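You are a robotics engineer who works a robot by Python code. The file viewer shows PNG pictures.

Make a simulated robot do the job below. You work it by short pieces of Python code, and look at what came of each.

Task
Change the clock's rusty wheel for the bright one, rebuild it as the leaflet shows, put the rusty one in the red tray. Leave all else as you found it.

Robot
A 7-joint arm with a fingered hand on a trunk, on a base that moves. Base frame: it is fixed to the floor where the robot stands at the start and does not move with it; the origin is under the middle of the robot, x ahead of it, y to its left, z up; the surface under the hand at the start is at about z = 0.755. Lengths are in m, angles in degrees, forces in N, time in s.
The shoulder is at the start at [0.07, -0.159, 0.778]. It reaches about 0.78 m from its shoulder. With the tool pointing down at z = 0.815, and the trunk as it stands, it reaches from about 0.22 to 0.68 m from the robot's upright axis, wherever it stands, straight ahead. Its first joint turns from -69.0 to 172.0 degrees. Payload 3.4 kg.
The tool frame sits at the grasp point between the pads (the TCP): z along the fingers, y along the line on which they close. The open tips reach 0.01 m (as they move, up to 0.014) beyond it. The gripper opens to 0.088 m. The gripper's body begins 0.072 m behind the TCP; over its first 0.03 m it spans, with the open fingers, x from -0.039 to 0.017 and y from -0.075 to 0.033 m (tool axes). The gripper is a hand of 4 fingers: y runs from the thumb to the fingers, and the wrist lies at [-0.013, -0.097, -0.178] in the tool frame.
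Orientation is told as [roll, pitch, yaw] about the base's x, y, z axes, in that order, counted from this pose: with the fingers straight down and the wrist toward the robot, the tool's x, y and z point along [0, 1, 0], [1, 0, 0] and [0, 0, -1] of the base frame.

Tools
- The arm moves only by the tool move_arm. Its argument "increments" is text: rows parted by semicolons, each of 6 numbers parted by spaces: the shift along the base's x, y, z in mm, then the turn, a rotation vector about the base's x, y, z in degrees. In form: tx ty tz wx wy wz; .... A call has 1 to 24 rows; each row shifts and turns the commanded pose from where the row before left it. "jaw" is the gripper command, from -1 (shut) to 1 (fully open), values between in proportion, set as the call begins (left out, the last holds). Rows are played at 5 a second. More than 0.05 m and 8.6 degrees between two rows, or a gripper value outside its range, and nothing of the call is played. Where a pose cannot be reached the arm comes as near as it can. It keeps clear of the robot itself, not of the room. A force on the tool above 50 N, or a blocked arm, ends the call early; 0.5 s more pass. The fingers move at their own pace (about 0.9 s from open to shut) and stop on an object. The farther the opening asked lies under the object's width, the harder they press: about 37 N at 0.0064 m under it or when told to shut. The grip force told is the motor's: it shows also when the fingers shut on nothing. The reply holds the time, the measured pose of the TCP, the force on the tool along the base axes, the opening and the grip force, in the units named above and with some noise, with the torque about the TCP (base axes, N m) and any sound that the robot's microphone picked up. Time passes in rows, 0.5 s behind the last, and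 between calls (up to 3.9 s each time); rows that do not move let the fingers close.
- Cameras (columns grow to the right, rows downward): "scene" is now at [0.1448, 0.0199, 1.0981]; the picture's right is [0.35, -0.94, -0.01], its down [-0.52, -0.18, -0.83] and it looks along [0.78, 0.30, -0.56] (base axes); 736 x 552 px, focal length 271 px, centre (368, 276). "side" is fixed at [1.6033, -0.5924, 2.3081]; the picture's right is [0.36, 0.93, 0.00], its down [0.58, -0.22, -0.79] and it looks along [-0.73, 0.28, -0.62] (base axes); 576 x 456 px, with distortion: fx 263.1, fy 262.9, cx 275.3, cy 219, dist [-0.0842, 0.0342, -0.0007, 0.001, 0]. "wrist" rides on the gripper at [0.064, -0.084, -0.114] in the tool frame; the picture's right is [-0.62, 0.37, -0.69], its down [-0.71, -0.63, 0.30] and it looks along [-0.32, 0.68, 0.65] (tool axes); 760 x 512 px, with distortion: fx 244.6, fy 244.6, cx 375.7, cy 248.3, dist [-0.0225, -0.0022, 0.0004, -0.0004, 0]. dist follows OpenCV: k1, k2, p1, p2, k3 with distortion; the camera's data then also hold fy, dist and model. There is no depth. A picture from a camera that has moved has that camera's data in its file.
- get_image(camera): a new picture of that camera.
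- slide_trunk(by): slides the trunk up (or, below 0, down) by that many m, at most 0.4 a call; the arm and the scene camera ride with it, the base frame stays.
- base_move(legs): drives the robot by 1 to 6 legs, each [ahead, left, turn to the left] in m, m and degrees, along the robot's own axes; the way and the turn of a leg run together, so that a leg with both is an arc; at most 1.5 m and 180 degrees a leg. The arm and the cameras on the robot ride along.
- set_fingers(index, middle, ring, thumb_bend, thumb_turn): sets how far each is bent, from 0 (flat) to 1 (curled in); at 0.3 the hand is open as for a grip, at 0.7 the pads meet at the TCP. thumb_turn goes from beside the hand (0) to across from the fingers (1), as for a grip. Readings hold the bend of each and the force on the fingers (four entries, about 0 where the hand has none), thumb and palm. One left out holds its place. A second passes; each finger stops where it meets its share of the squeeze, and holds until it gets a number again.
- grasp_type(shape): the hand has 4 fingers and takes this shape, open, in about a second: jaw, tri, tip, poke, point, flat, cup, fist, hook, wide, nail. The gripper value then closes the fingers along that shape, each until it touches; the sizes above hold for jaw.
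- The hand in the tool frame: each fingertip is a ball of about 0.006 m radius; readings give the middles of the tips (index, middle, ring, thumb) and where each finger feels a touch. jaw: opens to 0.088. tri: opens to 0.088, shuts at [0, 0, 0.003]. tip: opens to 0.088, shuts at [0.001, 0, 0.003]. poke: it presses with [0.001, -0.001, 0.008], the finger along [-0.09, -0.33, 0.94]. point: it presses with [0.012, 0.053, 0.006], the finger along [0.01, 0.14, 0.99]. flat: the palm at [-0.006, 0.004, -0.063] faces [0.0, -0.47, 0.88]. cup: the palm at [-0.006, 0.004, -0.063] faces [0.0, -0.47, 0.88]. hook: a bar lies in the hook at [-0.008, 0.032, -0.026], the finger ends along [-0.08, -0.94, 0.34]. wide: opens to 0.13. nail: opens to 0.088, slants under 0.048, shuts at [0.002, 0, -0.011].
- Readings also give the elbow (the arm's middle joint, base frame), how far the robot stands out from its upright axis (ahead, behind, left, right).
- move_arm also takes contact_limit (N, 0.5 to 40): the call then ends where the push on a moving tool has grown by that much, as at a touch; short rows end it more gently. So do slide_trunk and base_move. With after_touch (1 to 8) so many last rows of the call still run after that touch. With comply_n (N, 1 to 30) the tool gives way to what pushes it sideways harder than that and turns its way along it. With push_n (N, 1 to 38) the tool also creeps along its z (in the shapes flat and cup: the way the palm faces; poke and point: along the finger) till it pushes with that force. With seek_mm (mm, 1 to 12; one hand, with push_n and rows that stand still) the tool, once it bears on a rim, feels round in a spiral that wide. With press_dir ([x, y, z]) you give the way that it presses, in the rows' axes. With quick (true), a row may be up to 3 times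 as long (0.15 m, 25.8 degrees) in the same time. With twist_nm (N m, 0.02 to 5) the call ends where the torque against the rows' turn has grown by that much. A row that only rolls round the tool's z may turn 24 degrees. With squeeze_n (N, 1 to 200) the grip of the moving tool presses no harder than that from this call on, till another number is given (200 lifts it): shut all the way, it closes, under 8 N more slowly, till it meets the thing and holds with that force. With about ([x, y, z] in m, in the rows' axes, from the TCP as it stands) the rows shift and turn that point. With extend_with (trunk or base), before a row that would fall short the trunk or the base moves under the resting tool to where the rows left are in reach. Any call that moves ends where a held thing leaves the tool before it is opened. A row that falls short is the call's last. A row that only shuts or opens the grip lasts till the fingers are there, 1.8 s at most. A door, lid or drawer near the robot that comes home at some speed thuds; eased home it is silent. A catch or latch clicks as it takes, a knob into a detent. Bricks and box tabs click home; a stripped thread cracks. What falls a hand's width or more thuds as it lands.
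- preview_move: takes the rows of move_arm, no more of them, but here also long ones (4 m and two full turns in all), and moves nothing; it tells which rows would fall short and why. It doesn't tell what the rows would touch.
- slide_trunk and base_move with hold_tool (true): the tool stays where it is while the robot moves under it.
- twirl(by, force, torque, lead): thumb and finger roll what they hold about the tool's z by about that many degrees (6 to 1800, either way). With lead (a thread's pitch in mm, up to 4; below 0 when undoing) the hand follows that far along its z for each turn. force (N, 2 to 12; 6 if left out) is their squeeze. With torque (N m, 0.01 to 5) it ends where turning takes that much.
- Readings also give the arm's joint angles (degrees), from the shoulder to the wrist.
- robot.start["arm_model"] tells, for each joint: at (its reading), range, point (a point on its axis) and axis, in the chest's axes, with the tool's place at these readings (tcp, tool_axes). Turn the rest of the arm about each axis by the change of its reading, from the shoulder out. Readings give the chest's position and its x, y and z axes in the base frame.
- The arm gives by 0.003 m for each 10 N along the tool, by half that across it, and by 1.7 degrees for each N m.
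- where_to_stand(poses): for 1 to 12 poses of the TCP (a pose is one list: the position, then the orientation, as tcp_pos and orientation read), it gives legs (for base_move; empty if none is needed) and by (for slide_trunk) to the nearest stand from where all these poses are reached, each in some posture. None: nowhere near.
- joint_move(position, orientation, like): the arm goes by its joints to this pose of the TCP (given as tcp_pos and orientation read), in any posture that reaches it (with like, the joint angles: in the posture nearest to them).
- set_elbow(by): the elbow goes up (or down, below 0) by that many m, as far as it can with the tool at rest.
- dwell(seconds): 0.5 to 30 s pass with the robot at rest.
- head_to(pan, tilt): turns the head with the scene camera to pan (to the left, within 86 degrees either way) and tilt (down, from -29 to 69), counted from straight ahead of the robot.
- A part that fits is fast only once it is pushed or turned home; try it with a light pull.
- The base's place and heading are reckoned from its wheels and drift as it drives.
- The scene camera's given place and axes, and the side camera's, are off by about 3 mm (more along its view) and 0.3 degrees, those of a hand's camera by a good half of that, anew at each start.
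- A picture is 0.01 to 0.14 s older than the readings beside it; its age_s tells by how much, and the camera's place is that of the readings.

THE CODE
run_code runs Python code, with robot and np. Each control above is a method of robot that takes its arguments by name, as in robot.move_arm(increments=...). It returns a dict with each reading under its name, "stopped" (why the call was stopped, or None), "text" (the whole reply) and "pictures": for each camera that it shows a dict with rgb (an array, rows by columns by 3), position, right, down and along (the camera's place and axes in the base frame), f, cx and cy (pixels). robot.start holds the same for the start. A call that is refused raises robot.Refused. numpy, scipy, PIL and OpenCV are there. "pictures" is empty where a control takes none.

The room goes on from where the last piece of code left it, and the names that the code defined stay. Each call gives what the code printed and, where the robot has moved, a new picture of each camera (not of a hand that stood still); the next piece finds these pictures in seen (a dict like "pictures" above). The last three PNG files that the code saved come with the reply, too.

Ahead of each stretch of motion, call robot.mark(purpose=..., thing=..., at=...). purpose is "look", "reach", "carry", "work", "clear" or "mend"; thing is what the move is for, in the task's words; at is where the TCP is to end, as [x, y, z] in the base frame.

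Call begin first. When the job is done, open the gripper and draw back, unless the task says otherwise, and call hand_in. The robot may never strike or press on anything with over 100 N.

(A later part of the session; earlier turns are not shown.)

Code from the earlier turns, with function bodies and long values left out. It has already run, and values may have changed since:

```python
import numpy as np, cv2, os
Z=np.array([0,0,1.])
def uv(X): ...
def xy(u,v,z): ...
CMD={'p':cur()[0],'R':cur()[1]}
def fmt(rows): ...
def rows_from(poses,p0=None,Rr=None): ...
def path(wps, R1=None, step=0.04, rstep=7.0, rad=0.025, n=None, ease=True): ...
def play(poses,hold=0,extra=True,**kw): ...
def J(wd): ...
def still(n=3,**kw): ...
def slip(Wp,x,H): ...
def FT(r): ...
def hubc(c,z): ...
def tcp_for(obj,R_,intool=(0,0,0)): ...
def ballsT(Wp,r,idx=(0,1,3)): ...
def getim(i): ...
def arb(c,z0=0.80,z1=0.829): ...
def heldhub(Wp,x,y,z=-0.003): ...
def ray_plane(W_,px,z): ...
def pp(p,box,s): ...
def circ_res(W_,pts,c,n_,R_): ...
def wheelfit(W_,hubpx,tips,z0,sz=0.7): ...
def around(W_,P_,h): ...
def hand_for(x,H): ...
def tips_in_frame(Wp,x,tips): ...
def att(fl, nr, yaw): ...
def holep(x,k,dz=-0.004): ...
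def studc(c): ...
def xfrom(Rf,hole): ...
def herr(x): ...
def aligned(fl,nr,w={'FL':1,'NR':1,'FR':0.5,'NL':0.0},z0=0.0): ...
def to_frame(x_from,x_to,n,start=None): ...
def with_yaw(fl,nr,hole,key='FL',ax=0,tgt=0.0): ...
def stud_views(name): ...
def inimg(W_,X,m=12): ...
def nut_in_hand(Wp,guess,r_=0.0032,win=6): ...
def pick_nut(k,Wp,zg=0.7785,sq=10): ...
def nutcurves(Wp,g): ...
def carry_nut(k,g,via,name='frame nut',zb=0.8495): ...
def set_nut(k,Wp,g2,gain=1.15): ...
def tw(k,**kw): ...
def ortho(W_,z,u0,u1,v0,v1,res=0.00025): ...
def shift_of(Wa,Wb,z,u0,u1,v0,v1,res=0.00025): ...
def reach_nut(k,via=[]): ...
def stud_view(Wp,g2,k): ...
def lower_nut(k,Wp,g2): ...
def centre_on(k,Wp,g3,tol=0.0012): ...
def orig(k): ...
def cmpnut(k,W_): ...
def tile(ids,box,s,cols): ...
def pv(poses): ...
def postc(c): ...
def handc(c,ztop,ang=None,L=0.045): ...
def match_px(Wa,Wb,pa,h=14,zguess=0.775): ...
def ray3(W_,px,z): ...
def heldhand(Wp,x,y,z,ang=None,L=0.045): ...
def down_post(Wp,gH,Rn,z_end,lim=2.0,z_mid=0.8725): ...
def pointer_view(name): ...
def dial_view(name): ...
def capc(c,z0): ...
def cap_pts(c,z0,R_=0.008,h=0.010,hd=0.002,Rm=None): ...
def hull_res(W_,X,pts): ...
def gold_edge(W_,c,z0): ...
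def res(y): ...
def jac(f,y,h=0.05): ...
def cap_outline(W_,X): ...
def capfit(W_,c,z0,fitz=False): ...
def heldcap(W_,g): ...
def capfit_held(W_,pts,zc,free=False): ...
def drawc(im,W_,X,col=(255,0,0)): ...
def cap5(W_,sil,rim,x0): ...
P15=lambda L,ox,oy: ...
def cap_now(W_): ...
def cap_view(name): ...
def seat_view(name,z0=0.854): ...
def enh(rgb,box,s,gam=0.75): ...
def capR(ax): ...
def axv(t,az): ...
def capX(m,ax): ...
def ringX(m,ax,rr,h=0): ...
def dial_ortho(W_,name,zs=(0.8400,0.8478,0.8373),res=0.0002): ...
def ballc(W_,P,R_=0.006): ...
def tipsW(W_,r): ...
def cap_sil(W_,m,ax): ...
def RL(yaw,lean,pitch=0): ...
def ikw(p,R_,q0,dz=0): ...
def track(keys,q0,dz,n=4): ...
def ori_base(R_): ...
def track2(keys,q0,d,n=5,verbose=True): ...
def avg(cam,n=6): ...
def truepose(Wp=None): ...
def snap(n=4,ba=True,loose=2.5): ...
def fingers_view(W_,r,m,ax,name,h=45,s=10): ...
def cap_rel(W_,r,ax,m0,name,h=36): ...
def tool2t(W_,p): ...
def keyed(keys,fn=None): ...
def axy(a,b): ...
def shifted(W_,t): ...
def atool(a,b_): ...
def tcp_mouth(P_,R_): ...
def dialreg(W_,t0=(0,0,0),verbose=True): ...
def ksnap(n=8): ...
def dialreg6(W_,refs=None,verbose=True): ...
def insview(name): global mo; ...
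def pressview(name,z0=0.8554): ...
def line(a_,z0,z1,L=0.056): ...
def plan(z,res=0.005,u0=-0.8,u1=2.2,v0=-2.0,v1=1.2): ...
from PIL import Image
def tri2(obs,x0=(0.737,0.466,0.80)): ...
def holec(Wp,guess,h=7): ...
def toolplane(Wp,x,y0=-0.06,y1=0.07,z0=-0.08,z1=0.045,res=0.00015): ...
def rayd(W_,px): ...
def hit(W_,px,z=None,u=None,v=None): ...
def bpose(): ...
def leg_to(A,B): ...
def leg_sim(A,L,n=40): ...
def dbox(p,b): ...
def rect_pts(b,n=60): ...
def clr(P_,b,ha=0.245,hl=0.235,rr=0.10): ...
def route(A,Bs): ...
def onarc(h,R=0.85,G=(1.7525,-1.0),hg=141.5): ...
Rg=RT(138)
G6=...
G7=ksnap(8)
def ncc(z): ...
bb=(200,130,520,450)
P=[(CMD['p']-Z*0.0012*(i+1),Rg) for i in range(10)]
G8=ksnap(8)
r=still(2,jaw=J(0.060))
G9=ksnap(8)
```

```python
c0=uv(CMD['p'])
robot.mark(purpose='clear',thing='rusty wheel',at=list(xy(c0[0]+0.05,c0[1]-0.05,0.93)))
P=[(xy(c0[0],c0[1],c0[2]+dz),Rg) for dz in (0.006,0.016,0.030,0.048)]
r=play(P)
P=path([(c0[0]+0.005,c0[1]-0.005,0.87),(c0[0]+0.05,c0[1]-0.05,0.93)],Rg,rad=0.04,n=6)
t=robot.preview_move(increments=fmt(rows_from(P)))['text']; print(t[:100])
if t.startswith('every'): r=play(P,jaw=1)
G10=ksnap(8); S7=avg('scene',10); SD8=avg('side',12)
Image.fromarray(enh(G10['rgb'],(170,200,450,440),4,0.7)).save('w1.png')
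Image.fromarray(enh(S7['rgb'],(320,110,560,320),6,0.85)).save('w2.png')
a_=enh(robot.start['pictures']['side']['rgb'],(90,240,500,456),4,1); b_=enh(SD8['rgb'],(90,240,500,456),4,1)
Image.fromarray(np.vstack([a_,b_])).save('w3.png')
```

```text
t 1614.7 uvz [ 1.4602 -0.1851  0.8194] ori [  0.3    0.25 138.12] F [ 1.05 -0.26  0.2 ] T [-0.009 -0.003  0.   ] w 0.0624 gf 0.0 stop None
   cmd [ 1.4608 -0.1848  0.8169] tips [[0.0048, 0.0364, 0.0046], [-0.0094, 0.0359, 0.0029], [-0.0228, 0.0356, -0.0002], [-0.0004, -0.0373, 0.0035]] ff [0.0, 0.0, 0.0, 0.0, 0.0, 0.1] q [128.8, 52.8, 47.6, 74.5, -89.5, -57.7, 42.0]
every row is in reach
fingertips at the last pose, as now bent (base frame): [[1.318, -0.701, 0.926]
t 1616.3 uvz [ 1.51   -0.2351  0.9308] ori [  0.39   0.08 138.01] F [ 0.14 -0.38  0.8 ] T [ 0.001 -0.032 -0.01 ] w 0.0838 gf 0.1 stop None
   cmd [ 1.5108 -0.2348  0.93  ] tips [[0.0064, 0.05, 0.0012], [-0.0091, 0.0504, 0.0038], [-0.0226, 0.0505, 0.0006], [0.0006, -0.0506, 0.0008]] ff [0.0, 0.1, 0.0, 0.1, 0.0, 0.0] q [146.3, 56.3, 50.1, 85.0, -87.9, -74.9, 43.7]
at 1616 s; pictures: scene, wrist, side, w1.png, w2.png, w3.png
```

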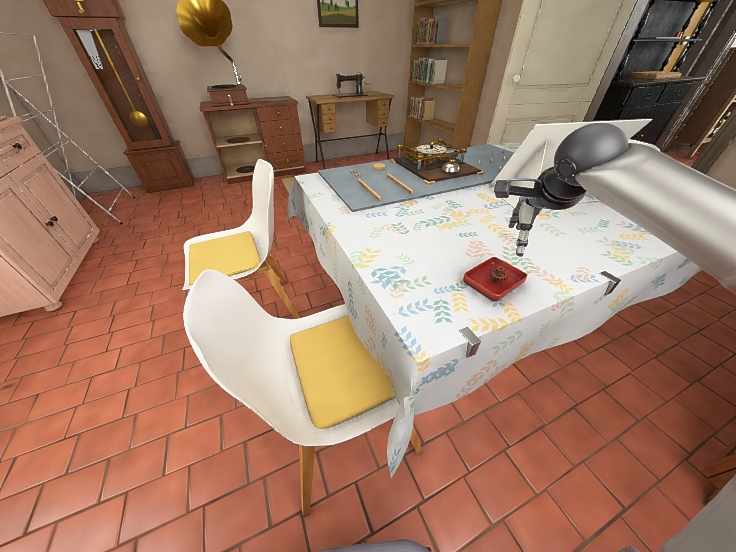

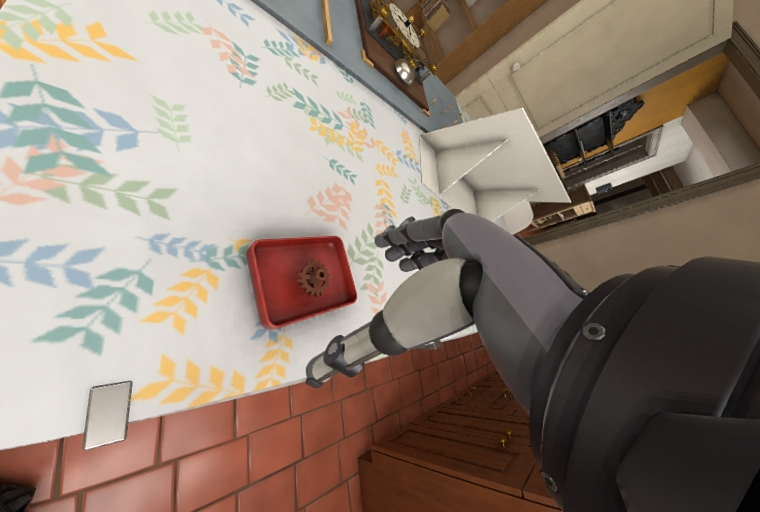

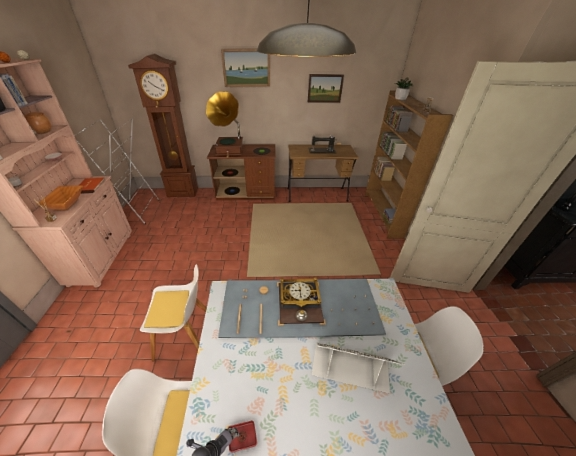

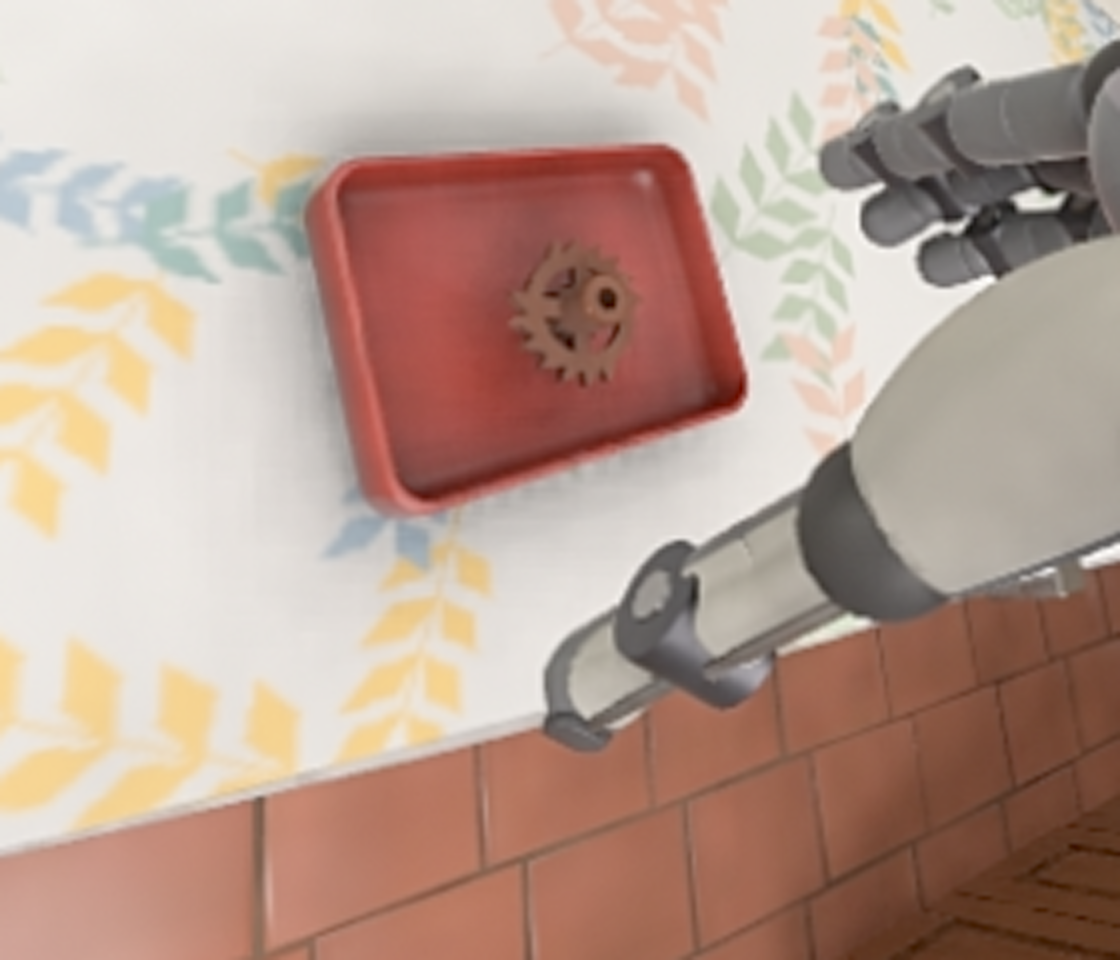

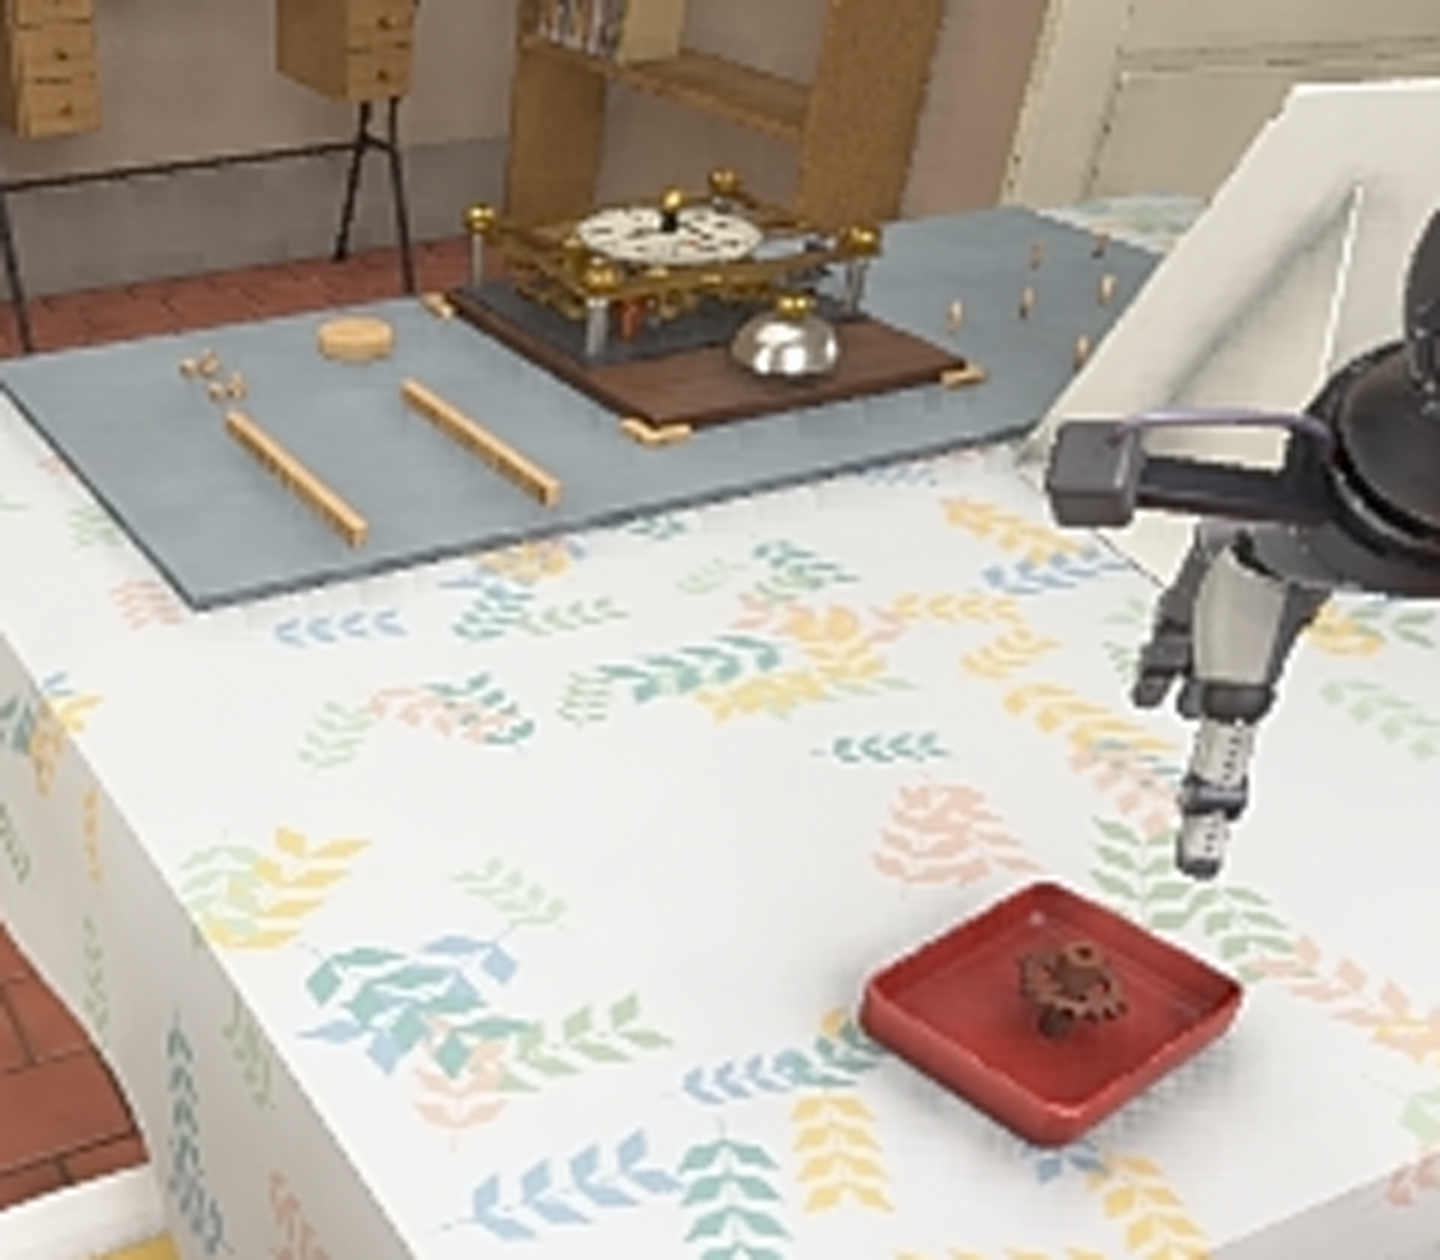

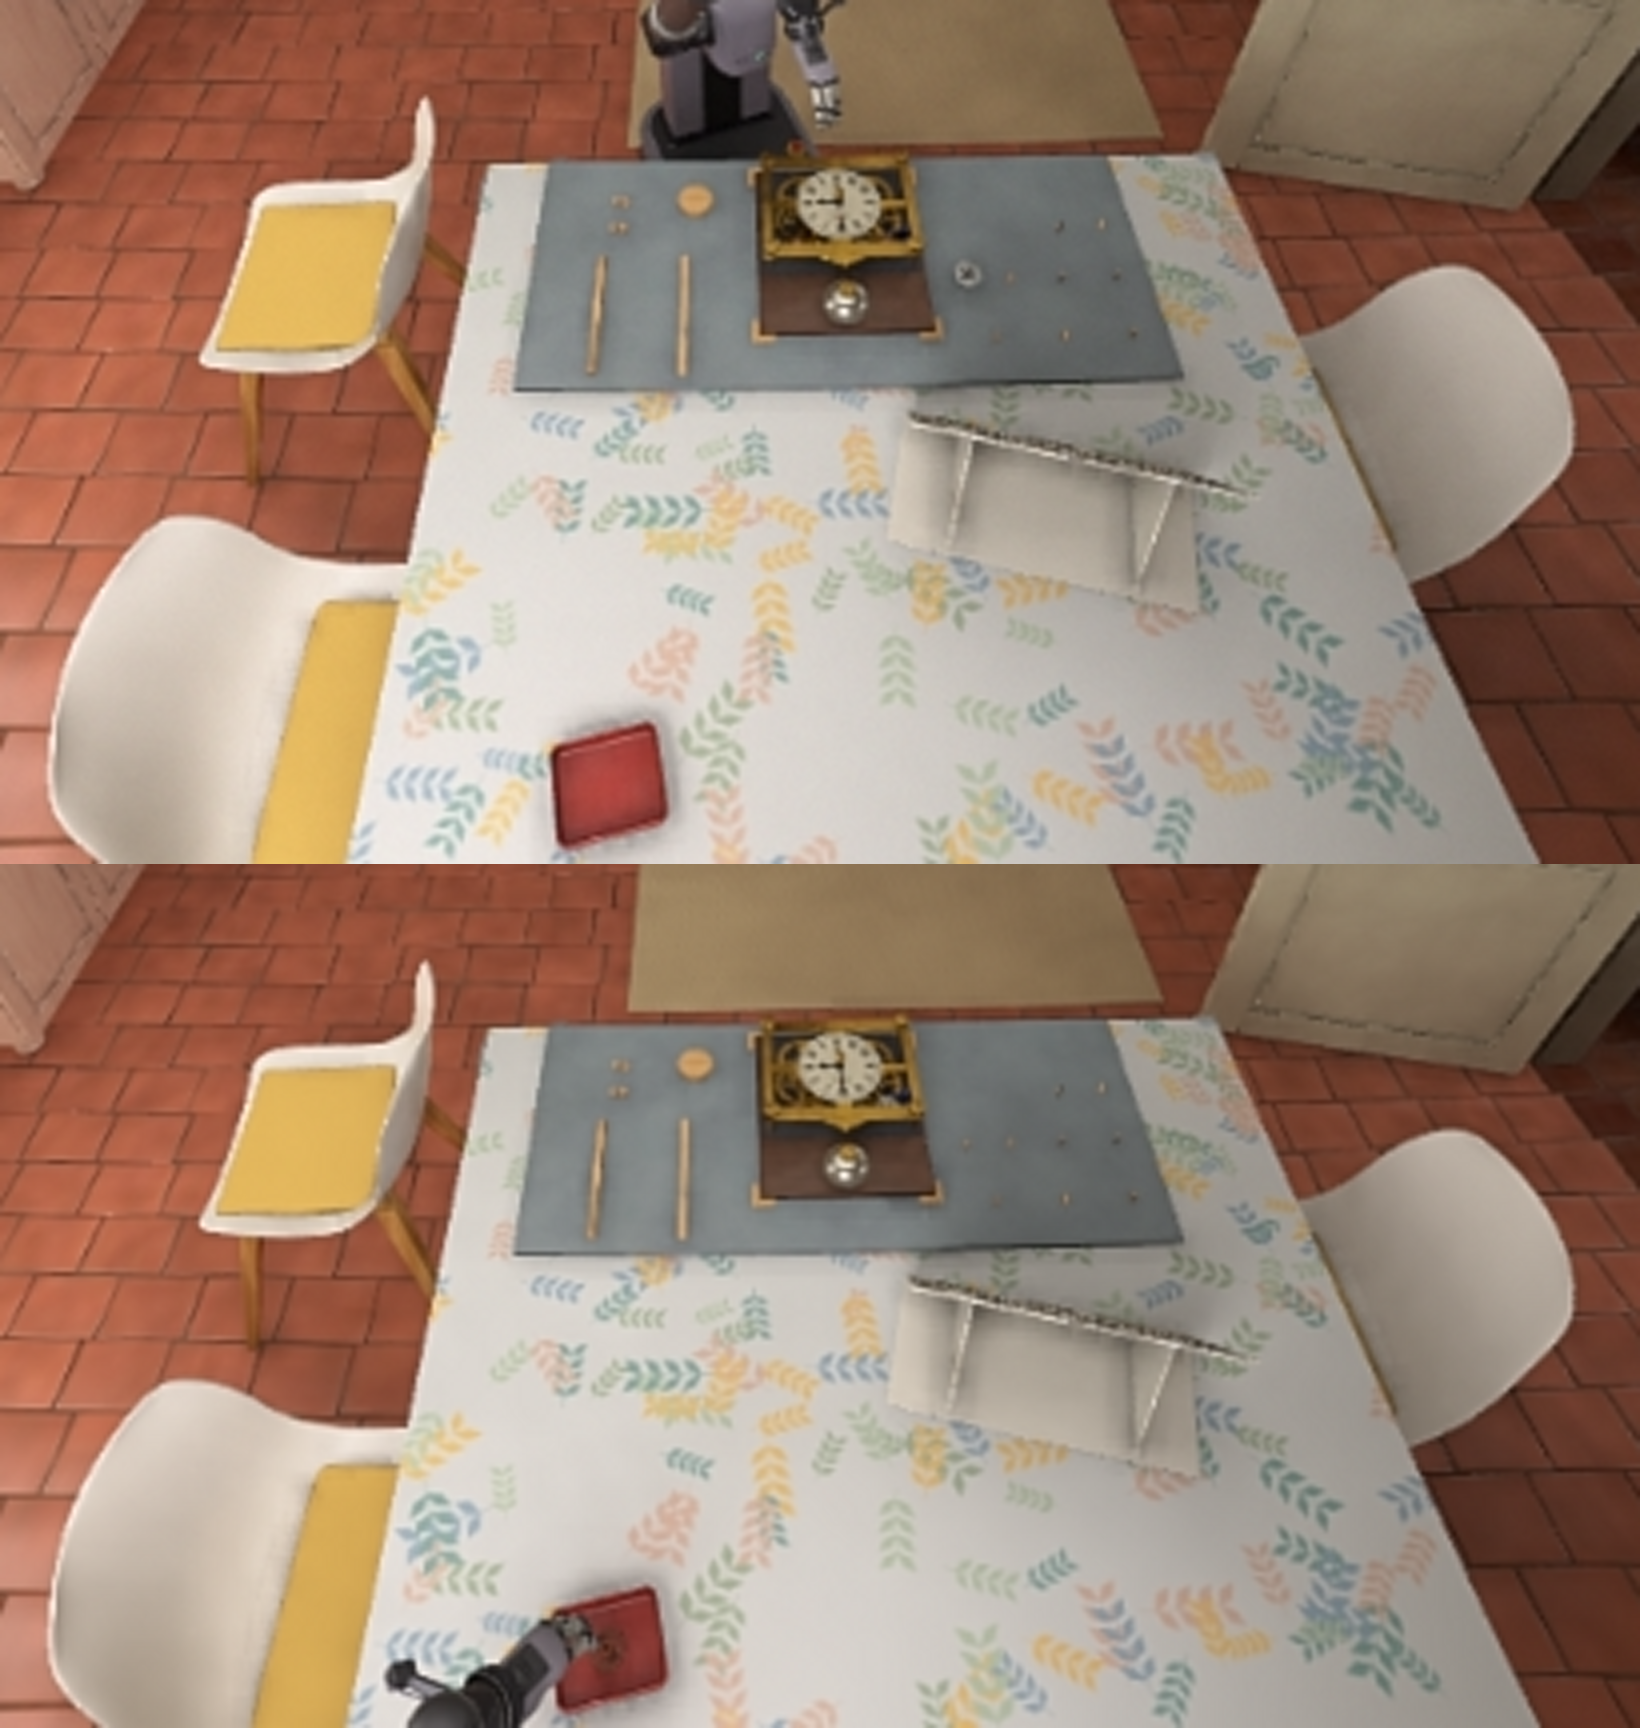

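Request:
hand_in()

```text
Handed in.
```

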